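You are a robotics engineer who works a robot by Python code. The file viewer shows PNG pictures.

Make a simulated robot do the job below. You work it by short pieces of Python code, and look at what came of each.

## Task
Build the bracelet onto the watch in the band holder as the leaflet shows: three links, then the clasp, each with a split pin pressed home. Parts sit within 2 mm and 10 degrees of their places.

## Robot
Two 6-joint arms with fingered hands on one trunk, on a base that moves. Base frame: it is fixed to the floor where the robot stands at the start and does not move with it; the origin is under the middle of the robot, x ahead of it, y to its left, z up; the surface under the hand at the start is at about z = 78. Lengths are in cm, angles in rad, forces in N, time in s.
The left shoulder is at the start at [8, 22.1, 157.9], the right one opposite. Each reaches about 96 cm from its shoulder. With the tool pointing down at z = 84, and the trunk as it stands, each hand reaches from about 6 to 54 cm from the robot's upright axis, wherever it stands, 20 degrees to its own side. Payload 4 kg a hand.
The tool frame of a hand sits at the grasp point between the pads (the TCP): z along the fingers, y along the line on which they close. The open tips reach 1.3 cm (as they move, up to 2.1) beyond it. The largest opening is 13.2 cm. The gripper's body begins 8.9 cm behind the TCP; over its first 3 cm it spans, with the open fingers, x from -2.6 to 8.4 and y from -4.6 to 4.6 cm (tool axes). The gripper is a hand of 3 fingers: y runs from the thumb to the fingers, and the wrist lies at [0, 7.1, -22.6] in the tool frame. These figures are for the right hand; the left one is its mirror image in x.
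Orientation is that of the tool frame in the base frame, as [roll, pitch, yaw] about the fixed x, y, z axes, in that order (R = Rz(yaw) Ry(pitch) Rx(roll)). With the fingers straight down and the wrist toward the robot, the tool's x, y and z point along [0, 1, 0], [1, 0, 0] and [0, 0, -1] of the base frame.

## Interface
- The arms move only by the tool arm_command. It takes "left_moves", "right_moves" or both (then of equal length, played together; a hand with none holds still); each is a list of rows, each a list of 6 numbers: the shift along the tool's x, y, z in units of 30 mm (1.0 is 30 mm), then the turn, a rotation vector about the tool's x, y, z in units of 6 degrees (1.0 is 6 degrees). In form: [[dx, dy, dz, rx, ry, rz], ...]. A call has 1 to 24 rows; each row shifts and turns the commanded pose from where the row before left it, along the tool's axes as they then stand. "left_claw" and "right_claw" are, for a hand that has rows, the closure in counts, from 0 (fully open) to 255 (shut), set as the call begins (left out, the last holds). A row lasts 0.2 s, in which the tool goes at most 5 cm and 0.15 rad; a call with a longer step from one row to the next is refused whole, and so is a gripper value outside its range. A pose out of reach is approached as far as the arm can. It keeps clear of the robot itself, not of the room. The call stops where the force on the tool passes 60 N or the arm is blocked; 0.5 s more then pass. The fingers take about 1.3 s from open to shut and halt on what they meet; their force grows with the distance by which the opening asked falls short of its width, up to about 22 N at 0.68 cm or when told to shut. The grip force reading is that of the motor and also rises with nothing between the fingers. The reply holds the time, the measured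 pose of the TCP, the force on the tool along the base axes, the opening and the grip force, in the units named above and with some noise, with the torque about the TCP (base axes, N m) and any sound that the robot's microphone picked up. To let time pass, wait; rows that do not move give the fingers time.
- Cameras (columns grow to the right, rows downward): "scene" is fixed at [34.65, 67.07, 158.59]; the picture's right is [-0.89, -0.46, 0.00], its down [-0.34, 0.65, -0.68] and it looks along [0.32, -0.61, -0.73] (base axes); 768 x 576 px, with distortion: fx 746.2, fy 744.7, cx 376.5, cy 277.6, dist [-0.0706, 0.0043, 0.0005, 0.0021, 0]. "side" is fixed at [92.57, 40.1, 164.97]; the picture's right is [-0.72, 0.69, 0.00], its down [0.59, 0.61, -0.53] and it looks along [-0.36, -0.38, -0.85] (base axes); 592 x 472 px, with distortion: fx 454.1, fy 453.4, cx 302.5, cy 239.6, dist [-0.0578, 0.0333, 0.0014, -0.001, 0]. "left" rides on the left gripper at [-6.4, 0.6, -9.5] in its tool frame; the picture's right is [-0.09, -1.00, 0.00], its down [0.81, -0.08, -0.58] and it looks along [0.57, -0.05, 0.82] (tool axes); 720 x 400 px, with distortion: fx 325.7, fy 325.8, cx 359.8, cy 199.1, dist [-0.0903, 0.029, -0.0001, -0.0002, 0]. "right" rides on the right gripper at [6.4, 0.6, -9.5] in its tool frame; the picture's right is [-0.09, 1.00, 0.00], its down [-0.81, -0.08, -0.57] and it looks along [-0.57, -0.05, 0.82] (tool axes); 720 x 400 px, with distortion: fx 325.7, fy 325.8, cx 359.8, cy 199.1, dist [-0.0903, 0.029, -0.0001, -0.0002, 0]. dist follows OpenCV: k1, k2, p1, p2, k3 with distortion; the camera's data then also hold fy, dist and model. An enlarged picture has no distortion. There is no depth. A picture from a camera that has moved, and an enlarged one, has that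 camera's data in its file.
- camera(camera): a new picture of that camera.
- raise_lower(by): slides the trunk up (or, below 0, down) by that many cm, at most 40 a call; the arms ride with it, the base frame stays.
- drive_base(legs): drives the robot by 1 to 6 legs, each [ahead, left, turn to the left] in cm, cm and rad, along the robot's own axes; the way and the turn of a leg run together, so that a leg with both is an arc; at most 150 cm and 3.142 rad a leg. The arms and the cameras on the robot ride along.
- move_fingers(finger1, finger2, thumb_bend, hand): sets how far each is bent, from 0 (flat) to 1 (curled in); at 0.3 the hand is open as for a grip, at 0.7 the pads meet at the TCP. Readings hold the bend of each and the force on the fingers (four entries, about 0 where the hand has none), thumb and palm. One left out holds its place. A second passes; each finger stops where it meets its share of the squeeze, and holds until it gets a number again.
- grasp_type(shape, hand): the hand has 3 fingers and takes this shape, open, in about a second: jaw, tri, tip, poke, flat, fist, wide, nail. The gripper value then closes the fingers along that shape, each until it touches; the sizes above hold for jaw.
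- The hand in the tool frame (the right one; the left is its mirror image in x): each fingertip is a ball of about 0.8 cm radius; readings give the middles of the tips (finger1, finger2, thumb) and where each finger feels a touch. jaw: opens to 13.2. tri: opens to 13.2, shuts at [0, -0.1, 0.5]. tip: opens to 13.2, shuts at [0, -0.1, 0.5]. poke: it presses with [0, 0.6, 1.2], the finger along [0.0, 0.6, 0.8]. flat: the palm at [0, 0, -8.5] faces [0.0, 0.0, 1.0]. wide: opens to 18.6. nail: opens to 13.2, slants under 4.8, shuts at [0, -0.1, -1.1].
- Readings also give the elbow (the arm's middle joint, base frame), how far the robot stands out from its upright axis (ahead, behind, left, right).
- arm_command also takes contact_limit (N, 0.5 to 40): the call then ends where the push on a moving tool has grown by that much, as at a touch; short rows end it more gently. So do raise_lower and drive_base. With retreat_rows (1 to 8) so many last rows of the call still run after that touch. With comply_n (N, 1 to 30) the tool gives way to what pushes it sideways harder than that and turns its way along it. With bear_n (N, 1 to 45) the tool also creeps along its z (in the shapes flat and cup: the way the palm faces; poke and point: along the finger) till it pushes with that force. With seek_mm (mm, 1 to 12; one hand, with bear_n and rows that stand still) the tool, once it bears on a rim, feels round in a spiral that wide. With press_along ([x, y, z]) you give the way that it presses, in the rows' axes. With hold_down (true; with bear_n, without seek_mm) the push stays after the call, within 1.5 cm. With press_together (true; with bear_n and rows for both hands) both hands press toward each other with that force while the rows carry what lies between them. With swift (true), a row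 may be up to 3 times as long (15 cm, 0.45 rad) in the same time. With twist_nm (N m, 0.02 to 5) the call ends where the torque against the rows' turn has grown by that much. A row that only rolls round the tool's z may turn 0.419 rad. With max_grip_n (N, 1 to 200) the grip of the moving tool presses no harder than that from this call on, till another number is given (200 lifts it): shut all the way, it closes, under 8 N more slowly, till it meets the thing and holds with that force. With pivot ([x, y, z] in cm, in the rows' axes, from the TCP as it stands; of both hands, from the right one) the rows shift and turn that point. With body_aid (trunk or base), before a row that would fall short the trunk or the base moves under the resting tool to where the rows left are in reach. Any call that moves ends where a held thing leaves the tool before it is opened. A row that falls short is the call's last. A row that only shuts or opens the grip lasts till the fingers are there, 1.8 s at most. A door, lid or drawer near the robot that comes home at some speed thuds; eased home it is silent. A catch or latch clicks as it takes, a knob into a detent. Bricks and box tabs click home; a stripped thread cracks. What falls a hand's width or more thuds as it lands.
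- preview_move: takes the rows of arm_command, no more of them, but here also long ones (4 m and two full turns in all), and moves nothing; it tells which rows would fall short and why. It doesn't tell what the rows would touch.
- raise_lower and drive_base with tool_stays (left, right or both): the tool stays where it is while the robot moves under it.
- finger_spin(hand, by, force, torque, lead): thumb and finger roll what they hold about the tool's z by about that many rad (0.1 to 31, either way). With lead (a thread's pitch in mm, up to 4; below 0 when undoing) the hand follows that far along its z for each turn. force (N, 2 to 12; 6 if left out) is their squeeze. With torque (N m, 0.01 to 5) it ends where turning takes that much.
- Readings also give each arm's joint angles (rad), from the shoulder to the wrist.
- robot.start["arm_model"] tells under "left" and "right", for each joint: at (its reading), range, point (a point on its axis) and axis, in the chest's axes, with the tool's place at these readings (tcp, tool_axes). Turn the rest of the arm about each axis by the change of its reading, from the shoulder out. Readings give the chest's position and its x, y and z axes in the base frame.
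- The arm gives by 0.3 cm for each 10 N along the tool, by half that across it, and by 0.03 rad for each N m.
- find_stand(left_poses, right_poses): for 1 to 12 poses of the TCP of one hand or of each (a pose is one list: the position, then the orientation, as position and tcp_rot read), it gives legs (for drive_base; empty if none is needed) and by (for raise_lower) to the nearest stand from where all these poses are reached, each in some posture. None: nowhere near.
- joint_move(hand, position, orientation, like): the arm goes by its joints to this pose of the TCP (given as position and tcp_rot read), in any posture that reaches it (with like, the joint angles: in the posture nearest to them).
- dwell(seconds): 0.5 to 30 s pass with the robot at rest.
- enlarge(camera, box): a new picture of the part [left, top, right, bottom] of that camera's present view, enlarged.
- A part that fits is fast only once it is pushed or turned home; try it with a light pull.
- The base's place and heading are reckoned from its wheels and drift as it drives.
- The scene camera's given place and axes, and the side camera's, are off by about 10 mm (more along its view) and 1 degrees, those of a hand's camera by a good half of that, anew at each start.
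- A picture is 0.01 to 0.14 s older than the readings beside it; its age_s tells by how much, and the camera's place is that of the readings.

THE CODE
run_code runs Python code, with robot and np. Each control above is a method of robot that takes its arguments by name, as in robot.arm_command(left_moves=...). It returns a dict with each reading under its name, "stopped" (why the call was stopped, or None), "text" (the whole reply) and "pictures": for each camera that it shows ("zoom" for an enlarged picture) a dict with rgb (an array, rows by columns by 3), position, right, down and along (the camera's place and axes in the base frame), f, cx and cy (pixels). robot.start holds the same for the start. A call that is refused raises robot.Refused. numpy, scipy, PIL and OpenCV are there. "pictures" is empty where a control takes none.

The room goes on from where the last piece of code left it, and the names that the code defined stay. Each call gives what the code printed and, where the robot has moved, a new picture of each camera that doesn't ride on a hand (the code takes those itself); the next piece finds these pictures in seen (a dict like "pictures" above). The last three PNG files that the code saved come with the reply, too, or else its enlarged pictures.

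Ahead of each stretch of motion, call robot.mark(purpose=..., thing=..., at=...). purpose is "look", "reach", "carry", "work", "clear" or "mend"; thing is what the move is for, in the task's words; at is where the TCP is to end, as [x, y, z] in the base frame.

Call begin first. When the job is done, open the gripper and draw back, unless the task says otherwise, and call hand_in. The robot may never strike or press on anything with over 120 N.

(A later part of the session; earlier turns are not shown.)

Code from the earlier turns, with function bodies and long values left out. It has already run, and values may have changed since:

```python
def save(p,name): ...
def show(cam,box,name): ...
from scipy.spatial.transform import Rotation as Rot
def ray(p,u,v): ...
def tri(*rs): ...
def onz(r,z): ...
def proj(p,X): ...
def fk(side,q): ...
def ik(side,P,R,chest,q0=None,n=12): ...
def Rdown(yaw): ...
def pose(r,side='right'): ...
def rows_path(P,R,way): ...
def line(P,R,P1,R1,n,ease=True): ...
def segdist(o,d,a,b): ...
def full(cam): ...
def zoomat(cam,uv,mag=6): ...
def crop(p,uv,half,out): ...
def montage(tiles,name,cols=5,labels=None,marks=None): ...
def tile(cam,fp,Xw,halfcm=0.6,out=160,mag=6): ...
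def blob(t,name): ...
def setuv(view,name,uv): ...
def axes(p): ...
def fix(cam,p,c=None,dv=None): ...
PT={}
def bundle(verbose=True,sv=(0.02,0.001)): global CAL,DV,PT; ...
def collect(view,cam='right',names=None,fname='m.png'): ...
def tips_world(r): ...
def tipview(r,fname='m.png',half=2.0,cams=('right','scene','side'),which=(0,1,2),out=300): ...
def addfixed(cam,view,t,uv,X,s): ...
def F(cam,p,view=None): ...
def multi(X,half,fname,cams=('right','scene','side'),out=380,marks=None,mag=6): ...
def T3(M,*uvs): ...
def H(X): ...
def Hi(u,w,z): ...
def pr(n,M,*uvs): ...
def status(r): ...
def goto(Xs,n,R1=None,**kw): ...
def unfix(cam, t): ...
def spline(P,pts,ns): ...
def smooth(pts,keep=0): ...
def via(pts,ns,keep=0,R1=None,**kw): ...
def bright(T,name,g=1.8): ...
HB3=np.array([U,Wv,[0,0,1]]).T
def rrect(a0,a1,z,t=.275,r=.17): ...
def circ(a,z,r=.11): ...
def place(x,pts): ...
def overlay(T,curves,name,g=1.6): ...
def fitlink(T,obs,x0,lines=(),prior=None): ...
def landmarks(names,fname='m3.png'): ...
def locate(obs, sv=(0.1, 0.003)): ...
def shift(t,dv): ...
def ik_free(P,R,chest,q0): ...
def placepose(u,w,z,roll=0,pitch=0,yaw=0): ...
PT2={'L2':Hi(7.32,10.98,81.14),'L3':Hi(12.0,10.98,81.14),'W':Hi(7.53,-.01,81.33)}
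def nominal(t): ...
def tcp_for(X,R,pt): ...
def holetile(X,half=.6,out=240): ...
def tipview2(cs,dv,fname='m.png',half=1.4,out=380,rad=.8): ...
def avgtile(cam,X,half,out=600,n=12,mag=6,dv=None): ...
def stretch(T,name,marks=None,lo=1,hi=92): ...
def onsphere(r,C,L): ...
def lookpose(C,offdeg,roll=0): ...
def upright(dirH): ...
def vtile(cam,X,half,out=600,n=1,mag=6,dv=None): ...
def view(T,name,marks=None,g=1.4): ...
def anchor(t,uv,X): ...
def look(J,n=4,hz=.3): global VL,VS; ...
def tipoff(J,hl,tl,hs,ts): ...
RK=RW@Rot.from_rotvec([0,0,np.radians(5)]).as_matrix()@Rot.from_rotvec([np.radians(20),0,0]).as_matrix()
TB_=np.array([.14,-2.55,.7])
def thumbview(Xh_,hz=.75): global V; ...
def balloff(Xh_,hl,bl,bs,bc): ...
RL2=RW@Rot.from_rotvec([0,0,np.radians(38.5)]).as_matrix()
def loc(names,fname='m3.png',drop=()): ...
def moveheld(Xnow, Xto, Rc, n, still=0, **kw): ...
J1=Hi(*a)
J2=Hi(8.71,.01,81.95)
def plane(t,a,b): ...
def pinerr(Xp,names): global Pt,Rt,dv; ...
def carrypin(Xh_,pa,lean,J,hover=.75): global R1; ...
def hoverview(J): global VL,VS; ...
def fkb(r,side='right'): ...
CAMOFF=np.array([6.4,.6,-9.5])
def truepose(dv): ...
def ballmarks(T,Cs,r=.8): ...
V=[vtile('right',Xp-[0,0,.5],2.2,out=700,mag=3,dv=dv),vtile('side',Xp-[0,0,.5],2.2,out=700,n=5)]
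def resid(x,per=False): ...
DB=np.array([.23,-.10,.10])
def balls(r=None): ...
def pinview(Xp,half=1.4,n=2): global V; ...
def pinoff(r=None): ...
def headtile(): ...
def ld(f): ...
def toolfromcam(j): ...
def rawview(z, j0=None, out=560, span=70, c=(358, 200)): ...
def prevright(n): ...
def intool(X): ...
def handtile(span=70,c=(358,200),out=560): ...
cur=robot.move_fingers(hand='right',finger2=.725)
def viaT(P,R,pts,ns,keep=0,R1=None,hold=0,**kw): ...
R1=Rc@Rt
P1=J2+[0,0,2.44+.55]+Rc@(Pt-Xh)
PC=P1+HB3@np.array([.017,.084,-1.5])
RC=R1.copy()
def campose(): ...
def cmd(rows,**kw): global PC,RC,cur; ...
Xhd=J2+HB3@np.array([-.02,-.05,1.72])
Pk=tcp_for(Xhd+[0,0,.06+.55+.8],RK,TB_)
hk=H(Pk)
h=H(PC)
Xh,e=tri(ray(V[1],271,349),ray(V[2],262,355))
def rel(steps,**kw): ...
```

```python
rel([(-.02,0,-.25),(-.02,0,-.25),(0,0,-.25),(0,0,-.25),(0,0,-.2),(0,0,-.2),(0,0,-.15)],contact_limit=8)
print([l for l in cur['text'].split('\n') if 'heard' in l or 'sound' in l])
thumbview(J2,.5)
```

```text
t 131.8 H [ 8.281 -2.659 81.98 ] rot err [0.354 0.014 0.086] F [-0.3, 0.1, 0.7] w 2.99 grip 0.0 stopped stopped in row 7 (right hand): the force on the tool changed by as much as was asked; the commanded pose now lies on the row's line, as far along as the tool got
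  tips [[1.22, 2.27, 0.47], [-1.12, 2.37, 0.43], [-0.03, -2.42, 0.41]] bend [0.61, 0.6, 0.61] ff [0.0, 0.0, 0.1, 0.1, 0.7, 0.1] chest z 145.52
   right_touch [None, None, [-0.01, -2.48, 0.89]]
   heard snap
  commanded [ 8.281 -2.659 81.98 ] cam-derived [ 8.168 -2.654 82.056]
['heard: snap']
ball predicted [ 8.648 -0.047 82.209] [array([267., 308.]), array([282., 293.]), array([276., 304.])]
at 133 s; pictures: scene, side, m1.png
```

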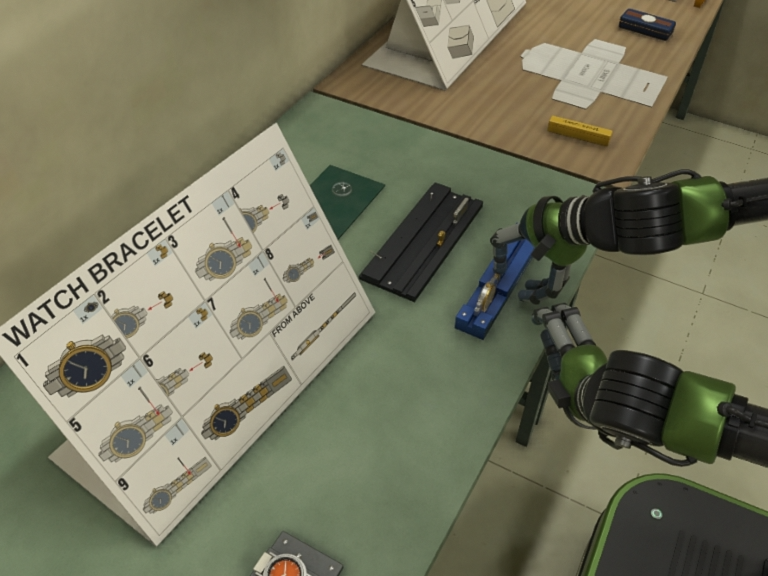

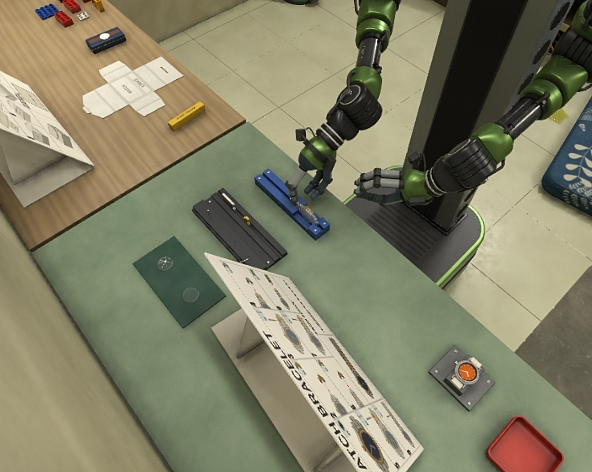

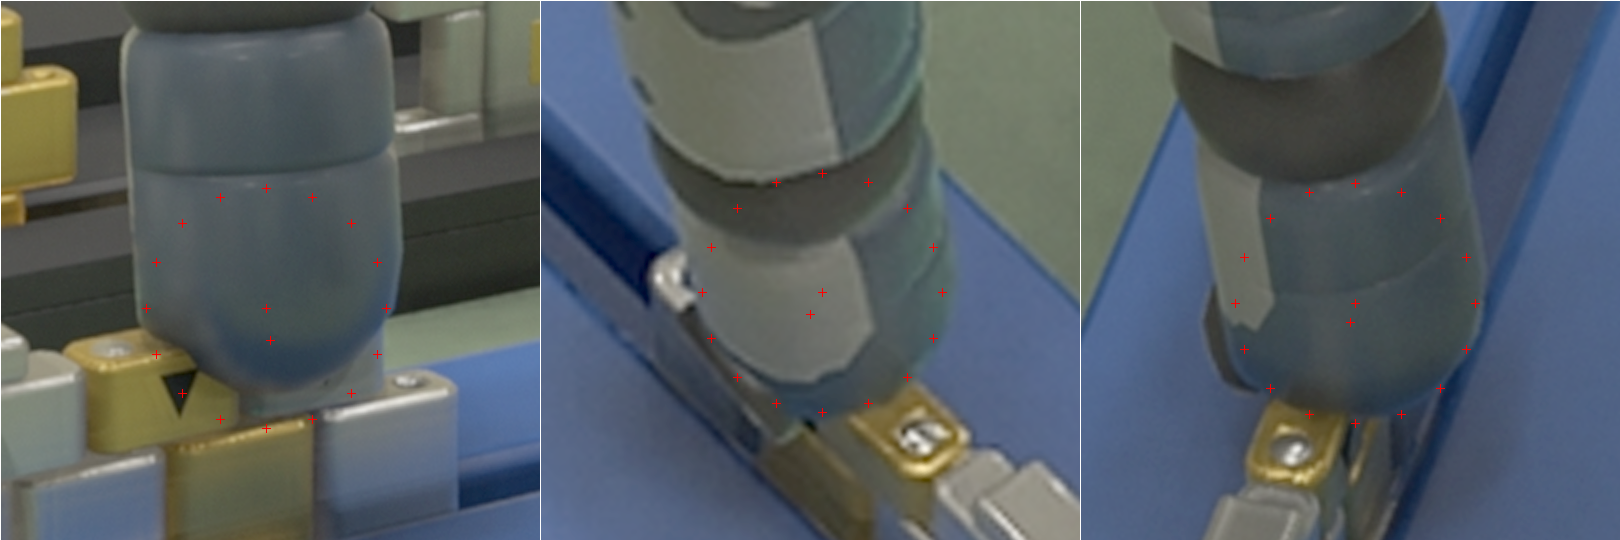

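```python
PC=campose()[0]
LP=np.array([.6,0,.3])+DB
XL=PT2['L3']+HB3@np.array([.38,0,-.28]);print(H(XL))
Pg=tcp_for(XL,RL2,LP);hg=H(Pg);h=H(PC);print(hg)
robot.mark(purpose='reach',thing='third link (gold) in the tray',at=[float(v) for v in Pg])
viaT(PC,RC,[PC+[0,0,1.2],PC+[0,0,3.6]],[1,2],keep=3,R1=RC,dry=True) if False else None
viaT(PC,RC,[PC+[0,0,1.3],Hi(h[0]+.3,h[1]+1.0,85.8),Hi(hg[0]-.3,hg[1]-1.5,85.0),Pg+[0,0,2.2]],[1,2,5,2],keep=1,R1=RL2,right_claw=140,max_grip_n=10)
dv=loc(['hna','hnb','tn','tf','p4']);print('true',H(truepose(dv)[0]))
V=[vtile('left',J2+HB3@np.array([.5,0,-.4]),1.8,out=560),vtile('side',J2+HB3@np.array([.5,0,-.4]),1.8,out=560,n=4),vtile('scene',J2+HB3@np.array([.5,0,-.4]),1.8,out=560,n=3)]
view(V,'m1.png',[J1,J2,Hi(9.9,0,81.33)],1.1)
```

```text
[12.38 10.98 80.86]
[11.668 11.418 81.26 ]
t 138.4 H [11.931 11.354 83.31 ] rot err [-0.005  0.007  0.669] F [-1.6, -0.4, 0.2] w 5.91 grip 0.0 stopped None
  tips [[1.21, 3.72, 0.51], [-1.24, 3.74, 0.53], [-0.03, -3.89, 0.32]] bend [0.52, 0.52, 0.52] ff [0.1, 0.0, 0.0, 0.1, 0.1, 0.0] chest z 145.68
  commanded [11.668 11.418 83.46 ] cam-derived [11.742 11.428 83.218]
[('hna', array([106.005,  54.608])), ('tn', array([100.287,  54.493])), ('p4', array([90.508, 49.193]))]
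dv (u,w,z) [-0.037  0.227  0.049] rot [0.001 0.001 0.001] res [ 0.3 -0.1 -0.7 -0.   0.2  0.4]
true [11.694 11.663 83.276]
at 138 s; pictures: scene, side, m3.png, m1.png
```

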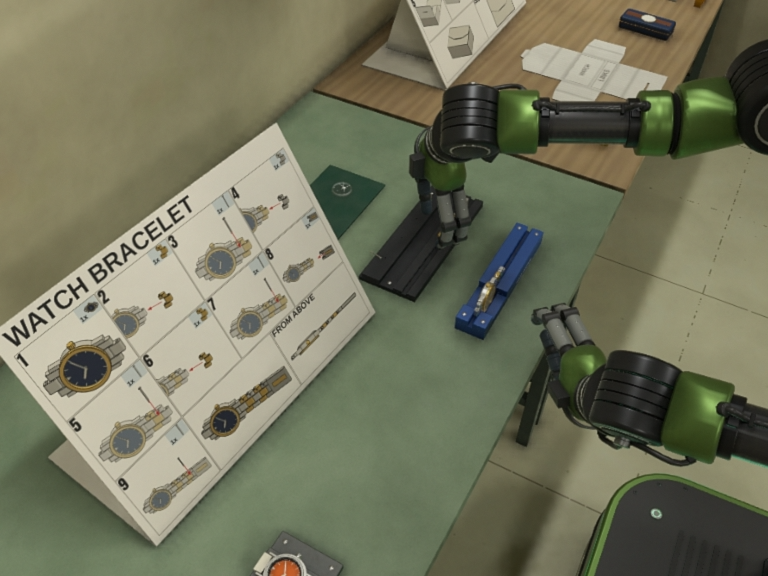

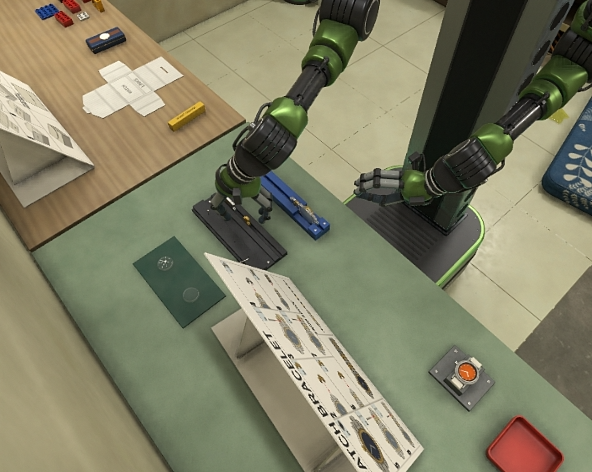

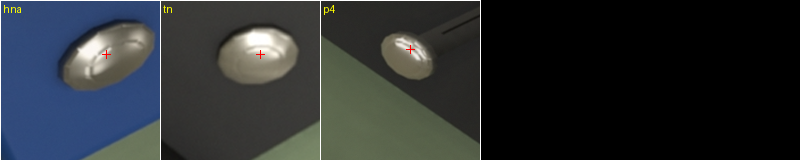

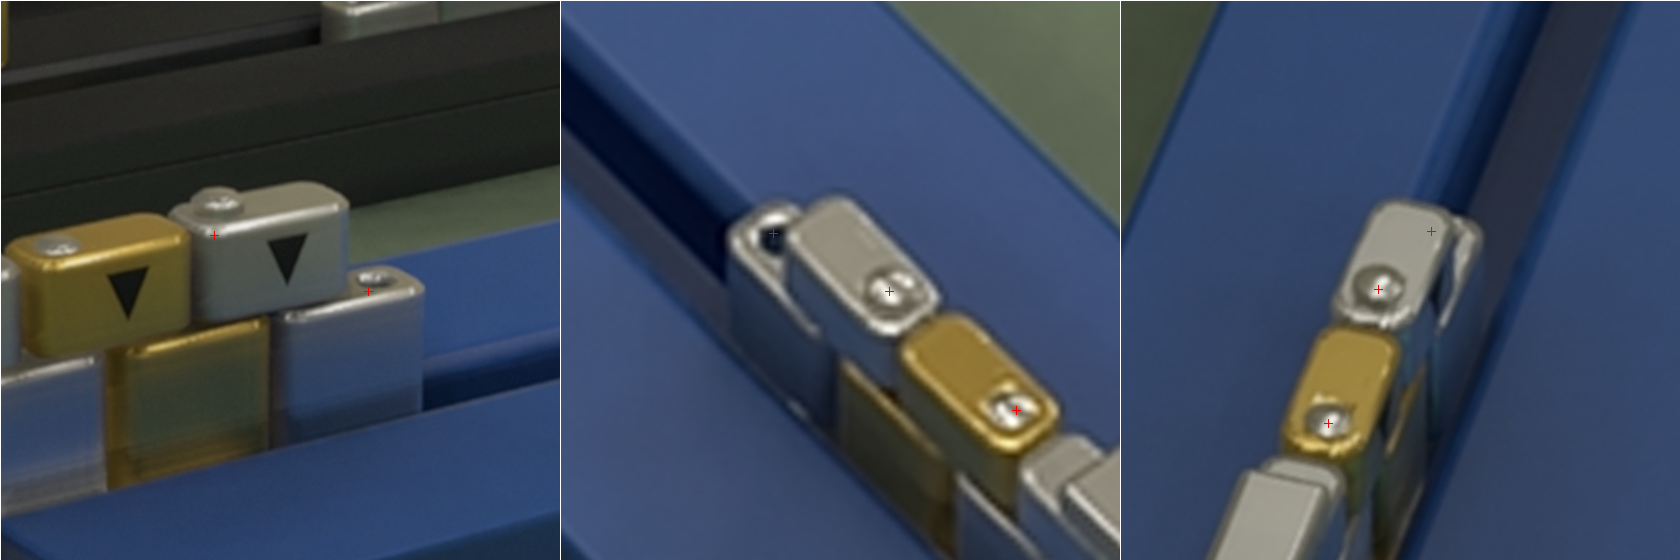

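```python
print('tongue hole',H(onz(ray(V[1],213,237),81.33)),'J2 head',H(tri(ray(V[1],329,291),ray(V[2],259,286))[0]),'J1 head',H(tri(ray(V[1],454,410),ray(V[2],208,421))[0]))
LM=landmarks(['hna','tn','p4']);dv=locate([(LM['hna'][0],LM['hna'][1],PT['hna']),(LM['tn'][0],LM['tn'][1],PT['tn']),(LM['p4'][0],np.array([87.5,55.]),PT['p4'])]);print('true',H(truepose(dv)[0]))
V=[vtile('right',XL,1.6,out=560,dv=dv),vtile('side',XL,1.6,out=560,n=2),vtile('scene',XL,1.6,out=560,n=2)]
view(V,'m1.png',[PT2['L3'],XL+[0,0,.28]],1.3)
```

```text
tongue hole [ 9.878  0.024 81.33 ] J2 head [ 8.715  0.011 81.964] J1 head [ 7.486 -0.012 81.951]
[('hna', array([106.052,  54.611])), ('tn', array([100.521,  54.283])), ('p4', array([90.376, 49.039]))]
dv (u,w,z) [-0.016  0.193  0.019] rot [ 0.002  0.003 -0.001] res [ 0.3 -0.3 -0.8  0.4  0.3  0.1]
true [11.703 11.642 83.256]
at 138 s; pictures: m3.png, m1.png
```

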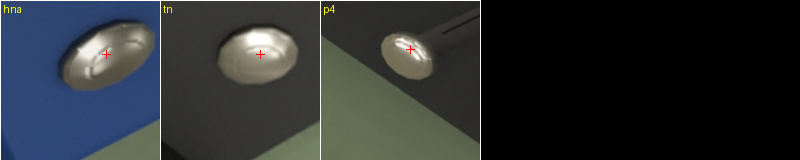

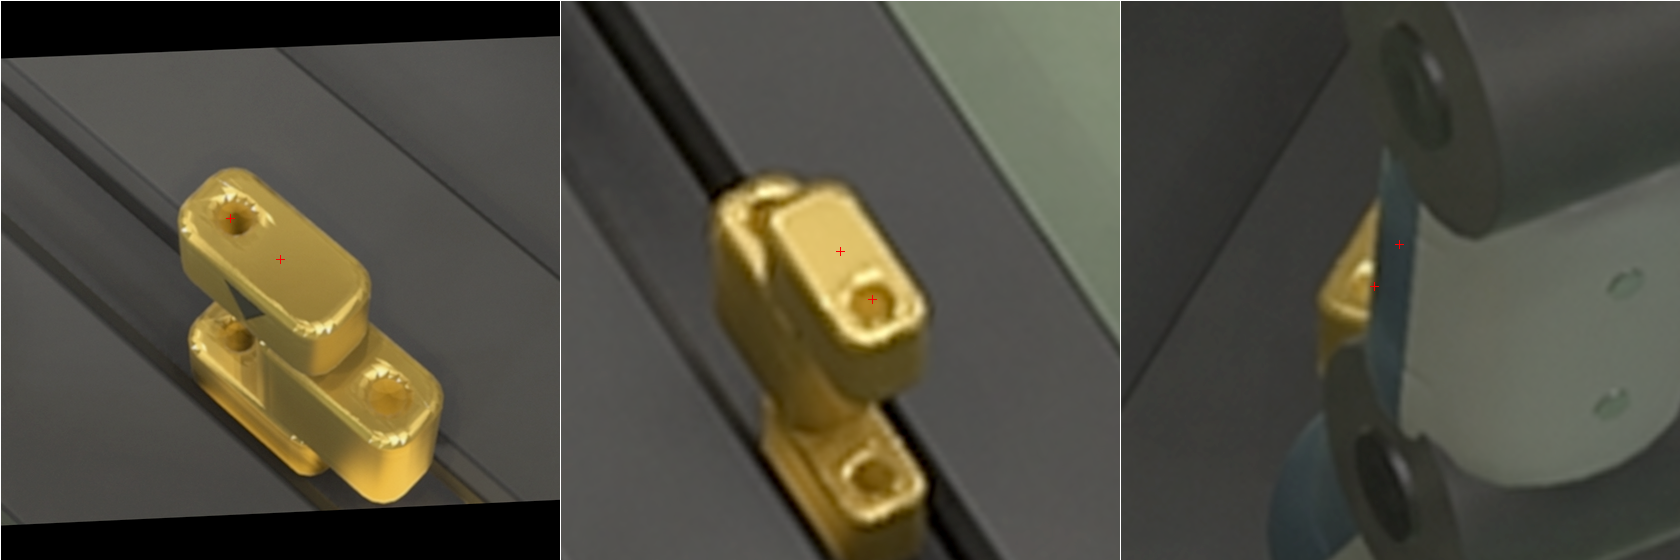

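```python
J3=Hi(9.885,.02,81.95)
d=HB3.T@(Pg-truepose(dv)[0]);print(d)
rel([d*[.5,.5,.25],d*[.5,.5,.35],d*[0,0,.25],d*[0,0,.15]],right_claw=115)
dv=loc(['hna','tn']);print('true',H(truepose(dv)[0]),'grip point in tool',intool(XL),'hole',intool(PT2['L3']))
V=[vtile('right',XL,1.6,out=560,dv=dv),vtile('side',XL,1.6,out=560,n=2)]
view(V,'m1.png',[PT2['L3'],XL+[0,0,.28]],1.3)
```

```text
[-0.035 -0.224 -1.996]
t 139.6 H [11.876 11.241 81.31 ] rot err [-0.011  0.005  0.669] F [0.3, -1.1, 0.5] w 7.22 grip 0.1 stopped None
  tips [[1.23, 4.39, 0.47], [-1.22, 4.41, 0.54], [0.07, -4.41, 0.35]] bend [0.48, 0.48, 0.48] ff [0.0, 0.0, 0.1, 0.0, 0.0, 0.0] chest z 145.68
  commanded [11.633 11.195 81.464] cam-derived [11.791 11.287 81.174]
[('hna', array([93.491, 60.811])), ('tn', array([88.111, 64.211]))]
dv (u,w,z) [-0.062  0.096  0.023] rot [ 0.     0.001 -0.002] res [-0.   0.2  0.  -0. ]
true [11.728 11.396 81.203] grip point in tool [0.537 0.017 0.248] hole [ 0.241  0.255 -0.032]
at 140 s; pictures: scene, side, m3.png, m1.png
```

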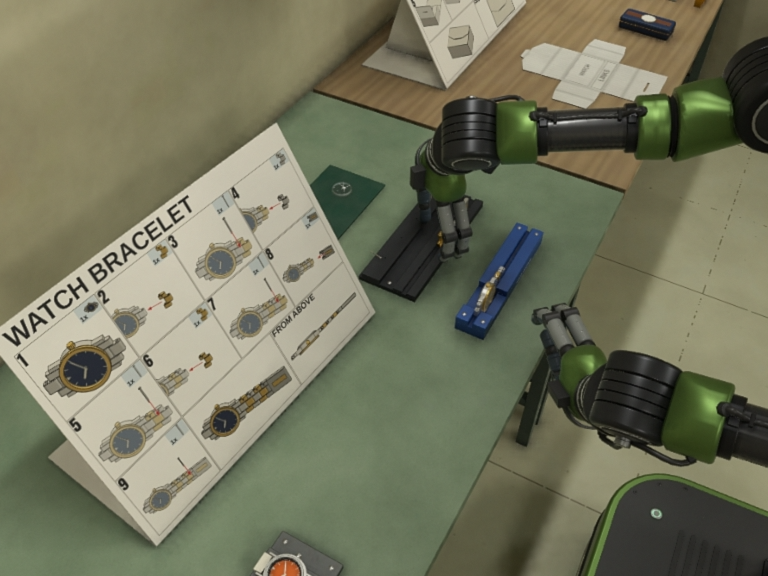

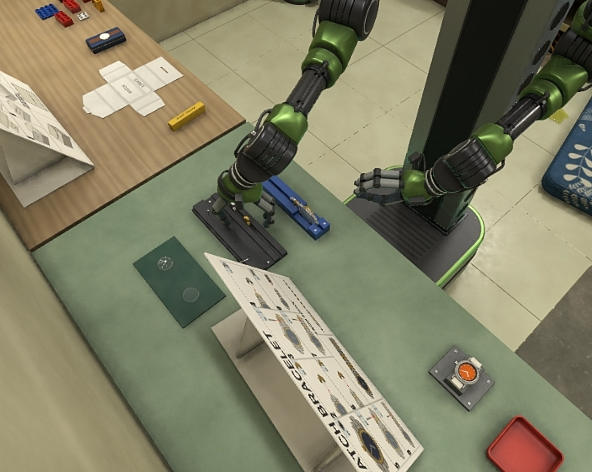

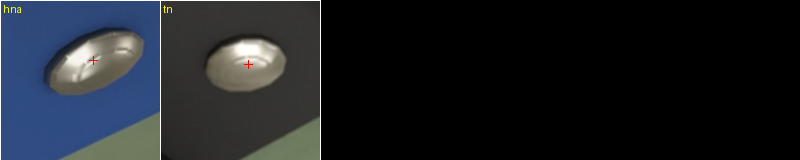

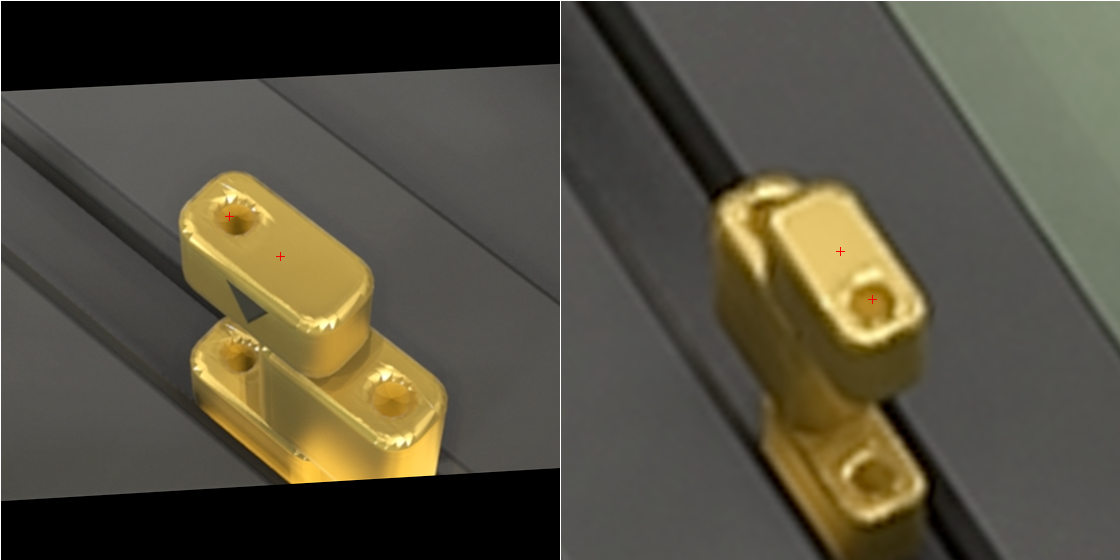

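```python
cur=robot.move_fingers(hand='right',finger1=.67,thumb_bend=.665);status(cur)
cur=robot.move_fingers(hand='right',finger1=.735,thumb_bend=.715);status(cur)
dv=loc(['hna','tn']);print('true',H(truepose(dv)[0]))
V=[vtile('right',XL,1.6,out=560,dv=dv),vtile('side',XL,1.6,out=560,n=2),vtile('scene',XL,1.6,out=560,n=2)]
view(V,'m1.png',[PT2['L3'],XL+[0,0,.28]],1.3)
```

```text
t 140.9 H [11.876 11.231 81.31 ] rot err [-0.011  0.005  0.669] F [-0.4, 0.0, 0.6] w 3.05 grip 0.0 stopped None
  tips [[1.24, 2.65, 0.78], [-1.22, 4.41, 0.54], [0.0, -1.79, 0.4]] bend [0.59, 0.48, 0.65] ff [0.0, 0.1, 0.0, 0.1, 0.0, 0.1] chest z 145.68
   left_mean force [-0.08, 0.13, -0.09]
   right_mean force [0.19, 0.14, 0.01]
t 142.3 H [11.866 11.241 81.34 ] rot err [-0.011  0.005  0.669] F [0.7, 0.6, 0.2] w 0.42 grip 2.8 stopped None
  tips [[1.22, 0.64, 0.3], [-1.22, 4.41, 0.54], [0.05, -0.81, 0.37]] bend [0.71, 0.48, 0.7] ff [3.0, 0.1, 0.0, 0.0, 3.0, 0.0] chest z 145.68
   left_mean force [-0.14, -0.18, 0.01]
   right_mean force [-0.04, -0.25, -0.16]
   right_touch [[0.8, 0.24, 0.38], None, [0.51, -0.23, 0.42]]
[('hna', array([93.219, 60.591])), ('tn', array([86.061, 64.744]))]
dv (u,w,z) [-0.082  0.091  0.011] rot [ 0.     0.001 -0.002] res [-0.1  0.2  0.1 -0.1]
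true [11.708 11.379 81.221]
at 142 s; pictures: scene, side, m3.png, m1.png
```

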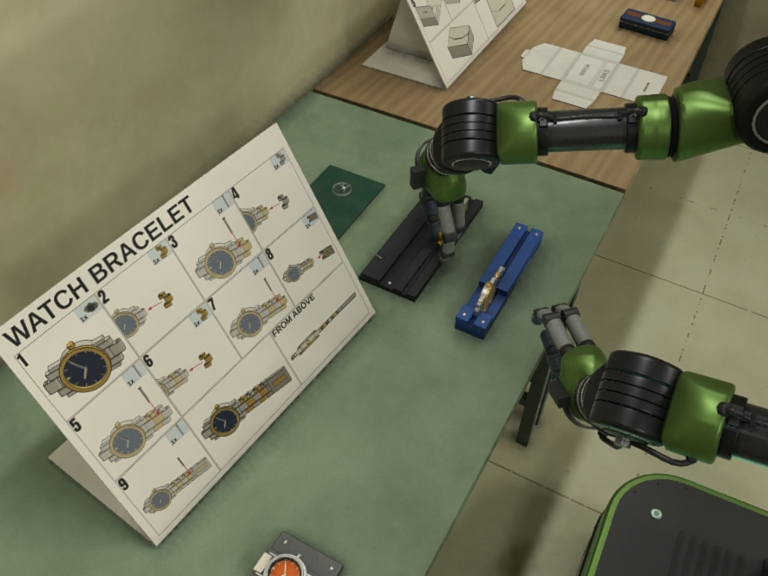

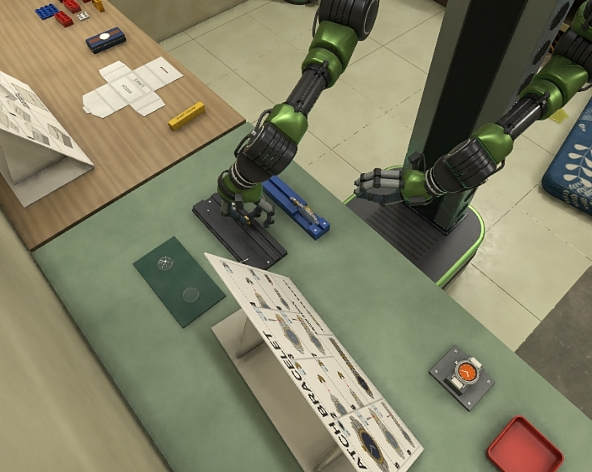

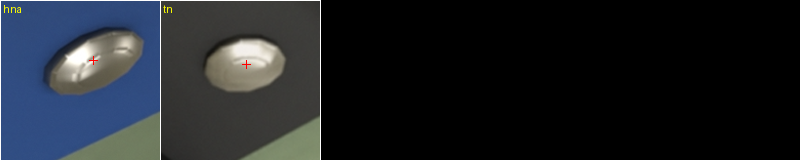

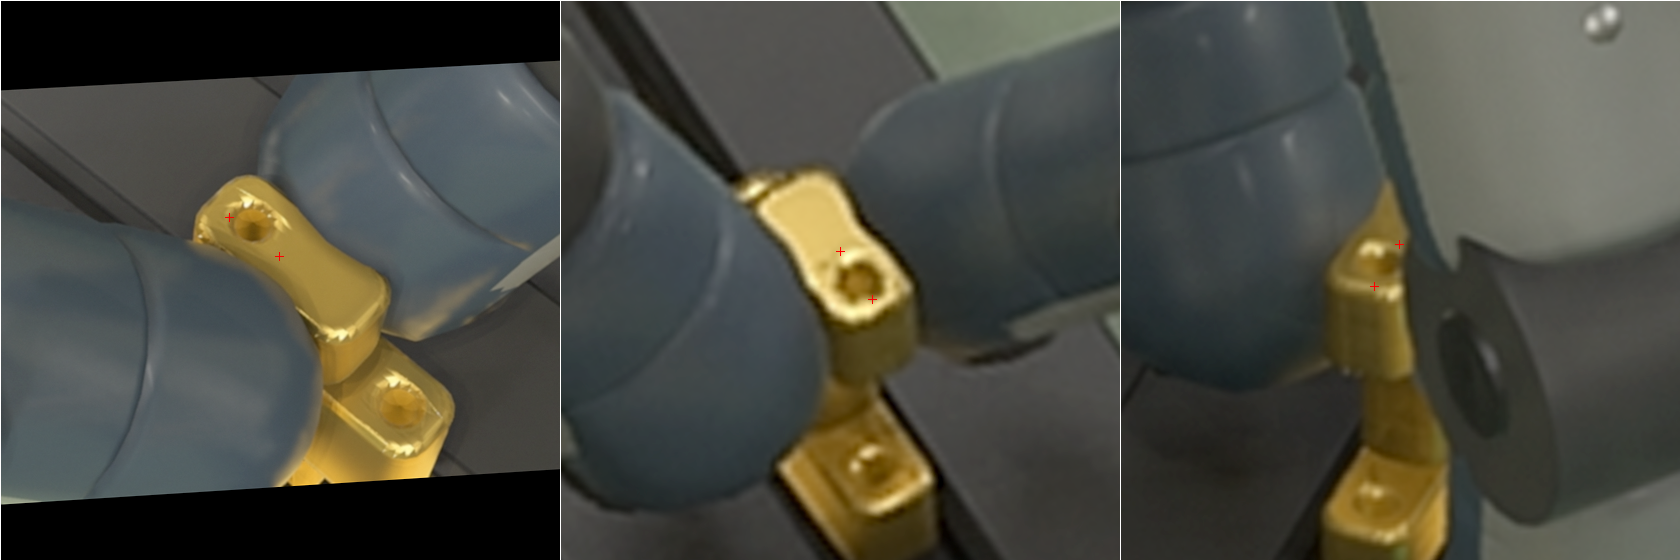

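```python
x3=fitlink(V,[(0,(0,0,0),(251,221),2),(0,(1.2,0,-.63),(401,404),2),(1,(0,0,0),(294,280),2),(1,(0,0,-1.8),(309,465),2),(2,(0,0,0),(256,259),2),(2,(0,0,-1.8),(255,497),2)],np.array([12.1,11,81.14,0,0,0]))
```

```text
pos [12.136 11.021 81.214] rot deg (about u,w,z) [-1.122  2.82  -1.699] res [ 0.7 -0.7 -0.5 -0.5  0.2 -0.9 -1.1 -0.1  0.3  0.3  0.7  1.2]
at 142 s; pictures: none, as the robot has not moved
```

```python
Pt,Rt=truepose(dv);Xl=Hi(*x3[:3]);Rc=HB3@Rot.from_rotvec(-x3[3:]).as_matrix()@HB3.T
R1=Rc@Rt;Xt=J3+HB3@np.array([.9,0,1.3]);P1=Xt+Rc@(Pt-Xl);hh=H(P1);h=H(Pt);print(h,hh)
robot.mark(purpose='carry',thing='third link (gold) onto the second link',at=[float(v) for v in P1+HB3@np.array([-.9,0,-1.3])])
viaT(Pt,Rt,[Pt+[0,0,.5],Pt+[0,0,2.0],Hi(h[0]-.1,h[1]-1.6,85.3),Hi(hh[0]+.1,hh[1]+1.6,85.9),Hi(hh[0],hh[1],84.9),P1],[1,1,2,5,2,2],keep=2,R1=R1,hold=2)
def linkview(Xt,n=3):
    global V
    c=Xt+HB3@np.array([.2,0,-1.0])
    V=[vtile('right',c,2.0,out=600,mag=3),vtile('side',c,2.0,out=600,n=n),vtile('scene',c,2.0,out=600,n=2)]
    view(V,'m1.png',[Xt,Xt-[0,0,1.8],Xt+HB3@np.array([1.2,0,-.63])],1.15)
    VL=vtile('left',c,2.0,out=600);view([VL],'m2.png',[Xt],1.2);V.append(VL)
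linkview(Xt)
```

```text
[11.708 11.379 81.221] [10.346  0.365 83.243]
t 145.4 H [10.516  0.241 83.2  ] rot err [0.029 0.043 0.645] F [0.8, -0.5, 0.1] w 0.32 grip 4.6 stopped None
  tips [[1.2, 0.73, 0.49], [-1.22, 4.41, 0.54], [-0.06, -0.9, 0.28]] bend [0.71, 0.48, 0.72] ff [5.2, 0.0, 0.1, 0.0, 5.1, 0.1] chest z 145.68
   right_touch [[0.8, 0.16, 0.27], None, [0.56, -0.14, 0.35]]
  commanded [10.263  0.159 83.361] cam-derived [10.36   0.286 83.158]
at 145 s; pictures: scene, side, m1.png, m2.png
```

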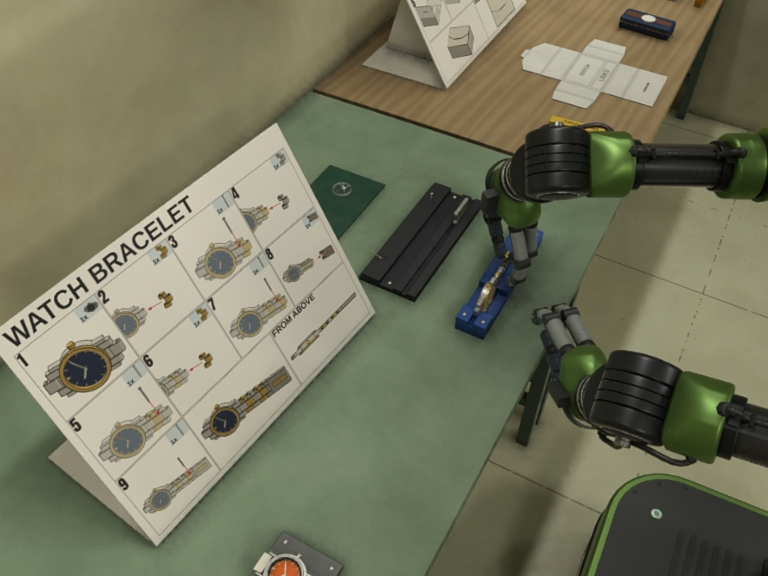

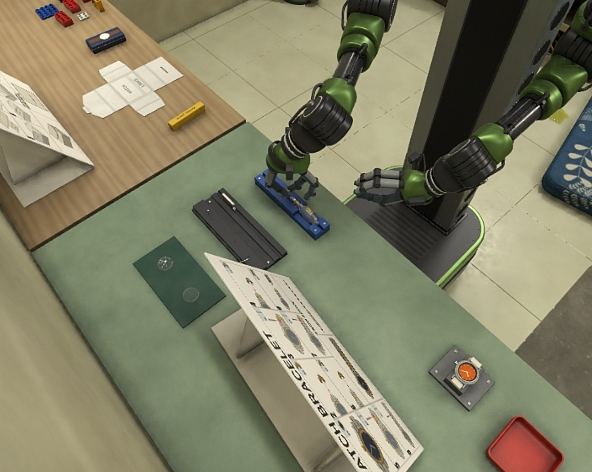

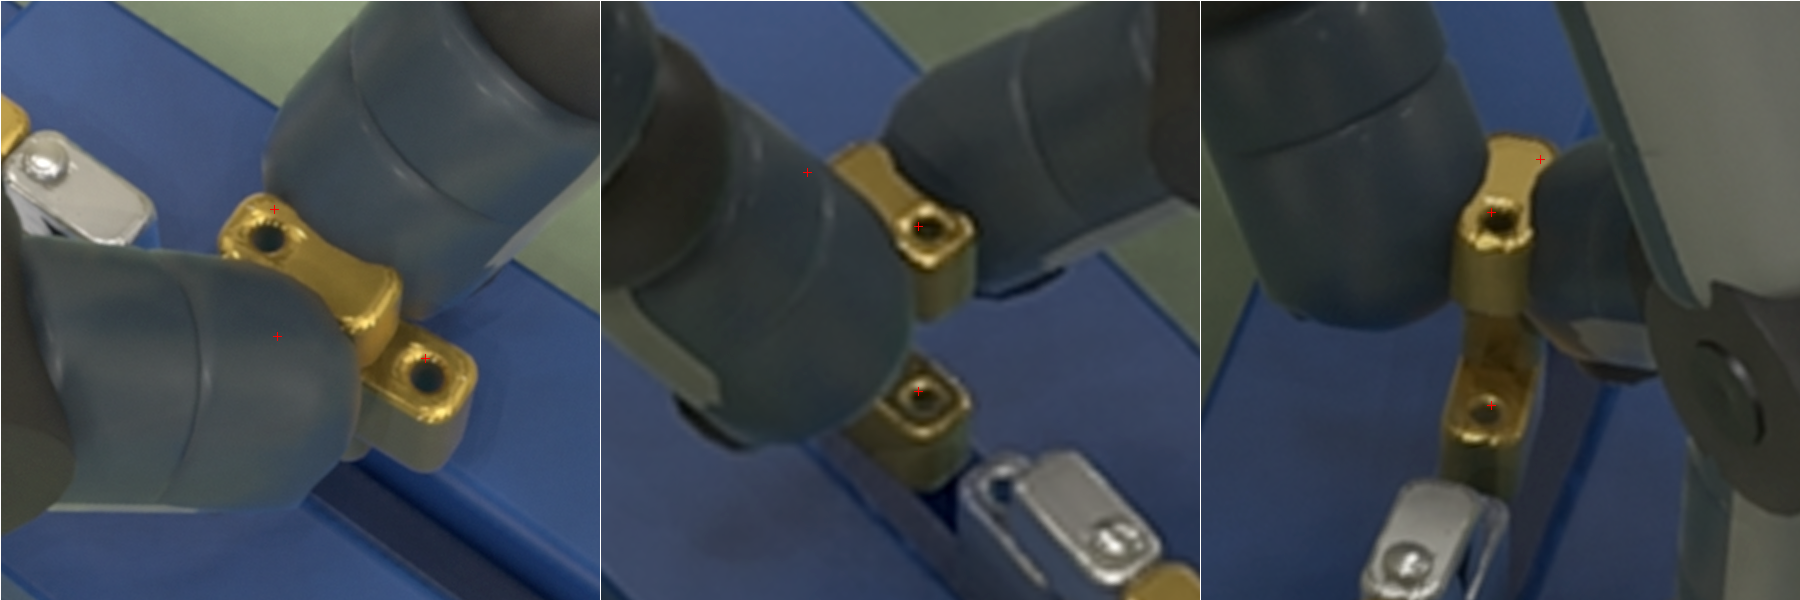

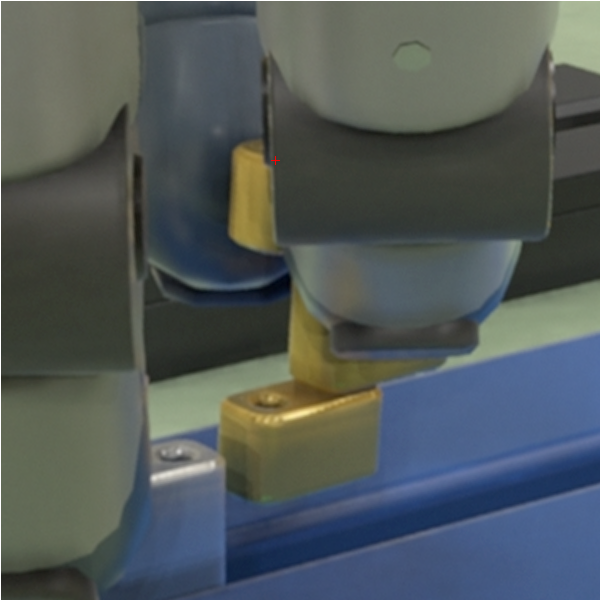

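```python
Va=[anchor(V[0],(44,162),J2+[0,0,.05]),V[1],V[2]]
x3=fitlink(Va,[(0,(0,0,0),(268,235),3),(0,(1.2,0,-.63),(427,374),3),(1,(0,0,0),(327,227),2),(1,(0,0,-1.8),(321,397),2),(2,(0,0,0),(298,219),2),(2,(0,0,-1.8),(286,412),2)],np.array([10.8,0,83.25,0,0,0]))
print(proj(V[1],J2),proj(V[2],J2),proj(V[1],J3-[0,0,.62]))
```

```text
pos [10.777 -0.032 83.216] rot deg (about u,w,z) [2.249 0.798 3.429] res [-0.5 -0.3 -0.7 -0.5 -0.7 -0.  -0.7  0.8  0.5 -0.4  1.   0. ]
[513.772 541.609] [207.442 565.242] [401.764 486.526]
at 145 s; pictures: none, as the robot has not moved
```

```python
def moveheld(Xnow,Xto,Rc,n,still=0,P=None,**kw):
    P=campose()[0] if P is None else P;R=RC;w=Rot.from_matrix(Rc).as_rotvec();way=[];d=np.array(Xto)-Xnow
    for i in range(1,n+1):
        f=min(1,i/2);t=i/n;s=.4*t+.6*(1-(1-t)**2);Rf=Rot.from_rotvec(w*f).as_matrix()
        way.append((Xnow+np.array([d[0]*f,d[1]*f,d[2]*s])+Rf@(P-Xnow),Rf@R))
    return cmd(rows_path(P,R,way)+[[0]*6]*still,**kw)
Xl=Hi(*x3[:3]);Rc=HB3@Rot.from_rotvec(-x3[3:]).as_matrix()@HB3.T
Xt=Hi(10.7,.02,81.97)
moveheld(Xl,Xt,Rc,5,contact_limit=4)
linkview(Xt)
```

```text
t 146.8 H [10.446  0.248 81.96 ] rot err [-0.011  0.073  0.7  ] F [0.6, 0.0, 0.1] w 0.32 grip 5.6 stopped None
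  tips [[1.2, 0.73, 0.49], [-1.22, 4.41, 0.54], [-0.06, -0.9, 0.28]] bend [0.71, 0.48, 0.72] ff [5.3, 0.2, 0.0, 0.1, 5.2, 0.0] chest z 145.68
   right_touch [[0.81, 0.17, 0.31], None, [0.48, -0.16, 0.33]]
  commanded [10.207  0.233 82.096] cam-derived [10.438  0.179 81.93 ]
at 147 s; pictures: scene, side, m1.png, m2.png
```

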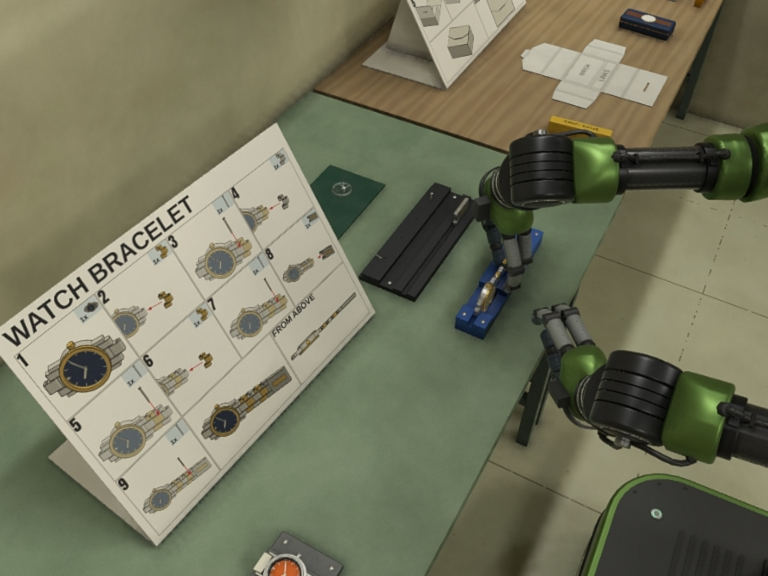

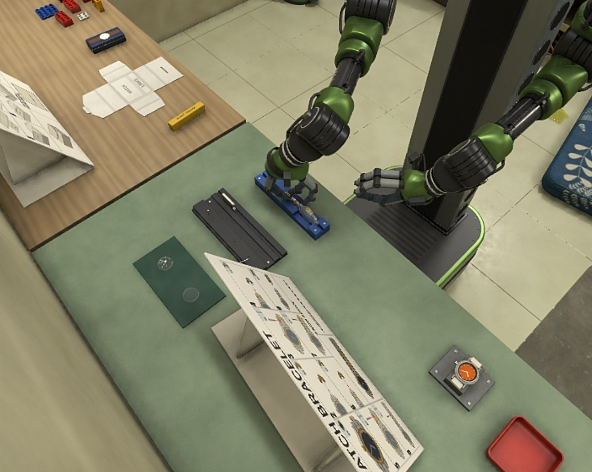

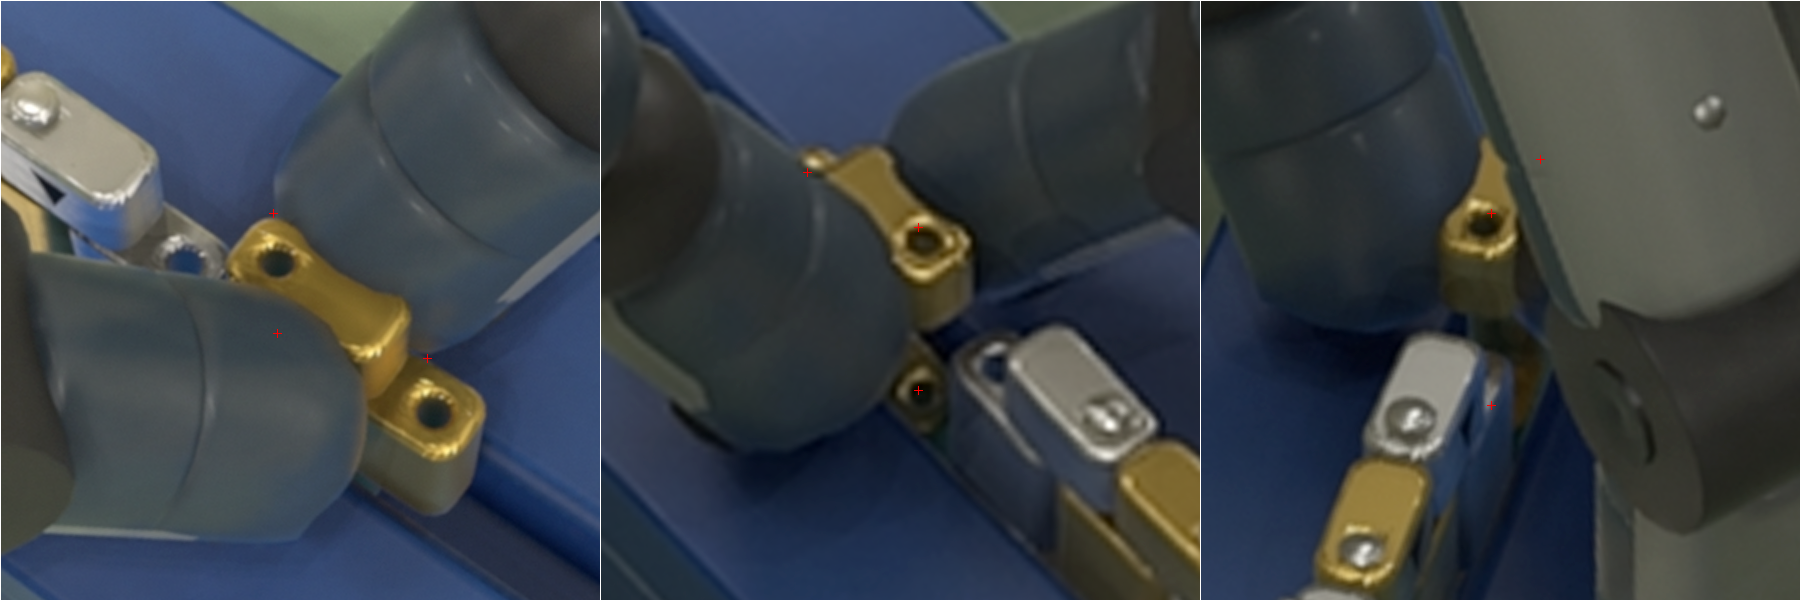

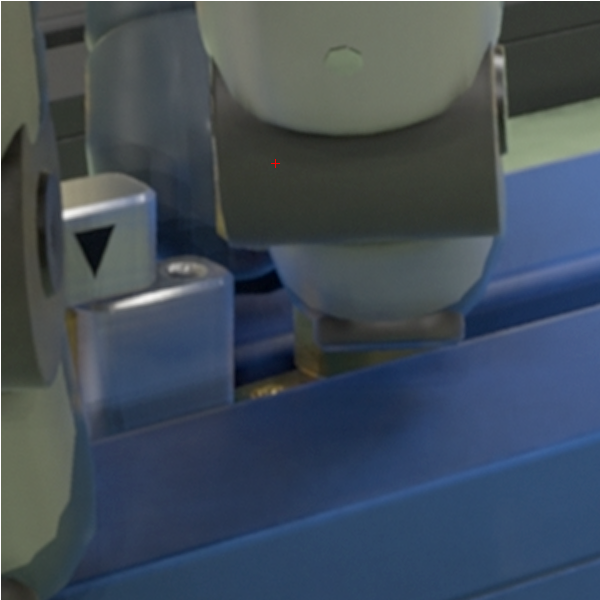

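```python
Va=[anchor(V[0],(181,258),J3-[0,0,.63]),V[1],V[2]];print(proj(Va[0],J2+[0,0,.05]))
x3=fitlink(Va,[(0,(0,0,0),(276,261),2),(0,(1.2,0,-.63),(433,409),3),(1,(0,0,0),(322,241),2),(1,(0,0,-1.8),(320,392),2),(2,(0,0,0),(283,222),2)],np.array([10.7,0,81.97,0,0,0]))
print('lower hole',H(place(x3,(0,0,-1.8))[0]))
```

```text
[ 29.825 114.223]
pos [10.621  0.073 81.959] rot deg (about u,w,z) [-1.89  -2.231  1.287] res [-1.3  1.5 -0.9 -0.6 -1.1 -0.3 -0.1 -0.1 -1.1 -0.5]
lower hole [10.692  0.015 80.161]
at 147 s; pictures: none, as the robot has not moved
```

```python
Xl=place(x3,(0,0,-.9))[0];Rc=HB3@Rot.from_rotvec(-x3[3:]*.8).as_matrix()@HB3.T
Xt=J3+[0,0,-.89]
P=campose()[0];w=Rot.from_matrix(Rc).as_rotvec();way=[];d=Xt-Xl;dH=HB3.T@d;print(dH)
for f,s in[(.6,.15),(1,.4),(1,.68),(1,.88),(1,1)]:
    Rf=Rot.from_rotvec(w*f).as_matrix();way.append((Xl+HB3@(dH*[s,f,f])+Rf@(P-Xl),Rf@RC))
cmd(rows_path(P,RC,way),contact_limit=4)
linkview(J3,5)
```

```text
[-0.772 -0.024  0.   ]
t 148.4 H [ 9.726  0.237 82.11 ] rot err [0.006 0.035 0.718] F [-0.2, 0.2, 2.2] w 0.34 grip 3.6 stopped None
  tips [[1.19, 0.54, 0.28], [-1.22, 4.41, 0.54], [-0.03, -0.82, 0.33]] bend [0.71, 0.48, 0.7] ff [4.3, 0.0, 0.1, 0.1, 3.4, 0.0] chest z 145.68
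   right_touch [[0.85, 0.14, 0.39], None, [0.53, -0.34, 0.43]]
  commanded [ 9.465  0.19  82.106] cam-derived [ 9.555  0.215 81.884]
at 148 s; pictures: scene, side, m1.png, m2.png
```

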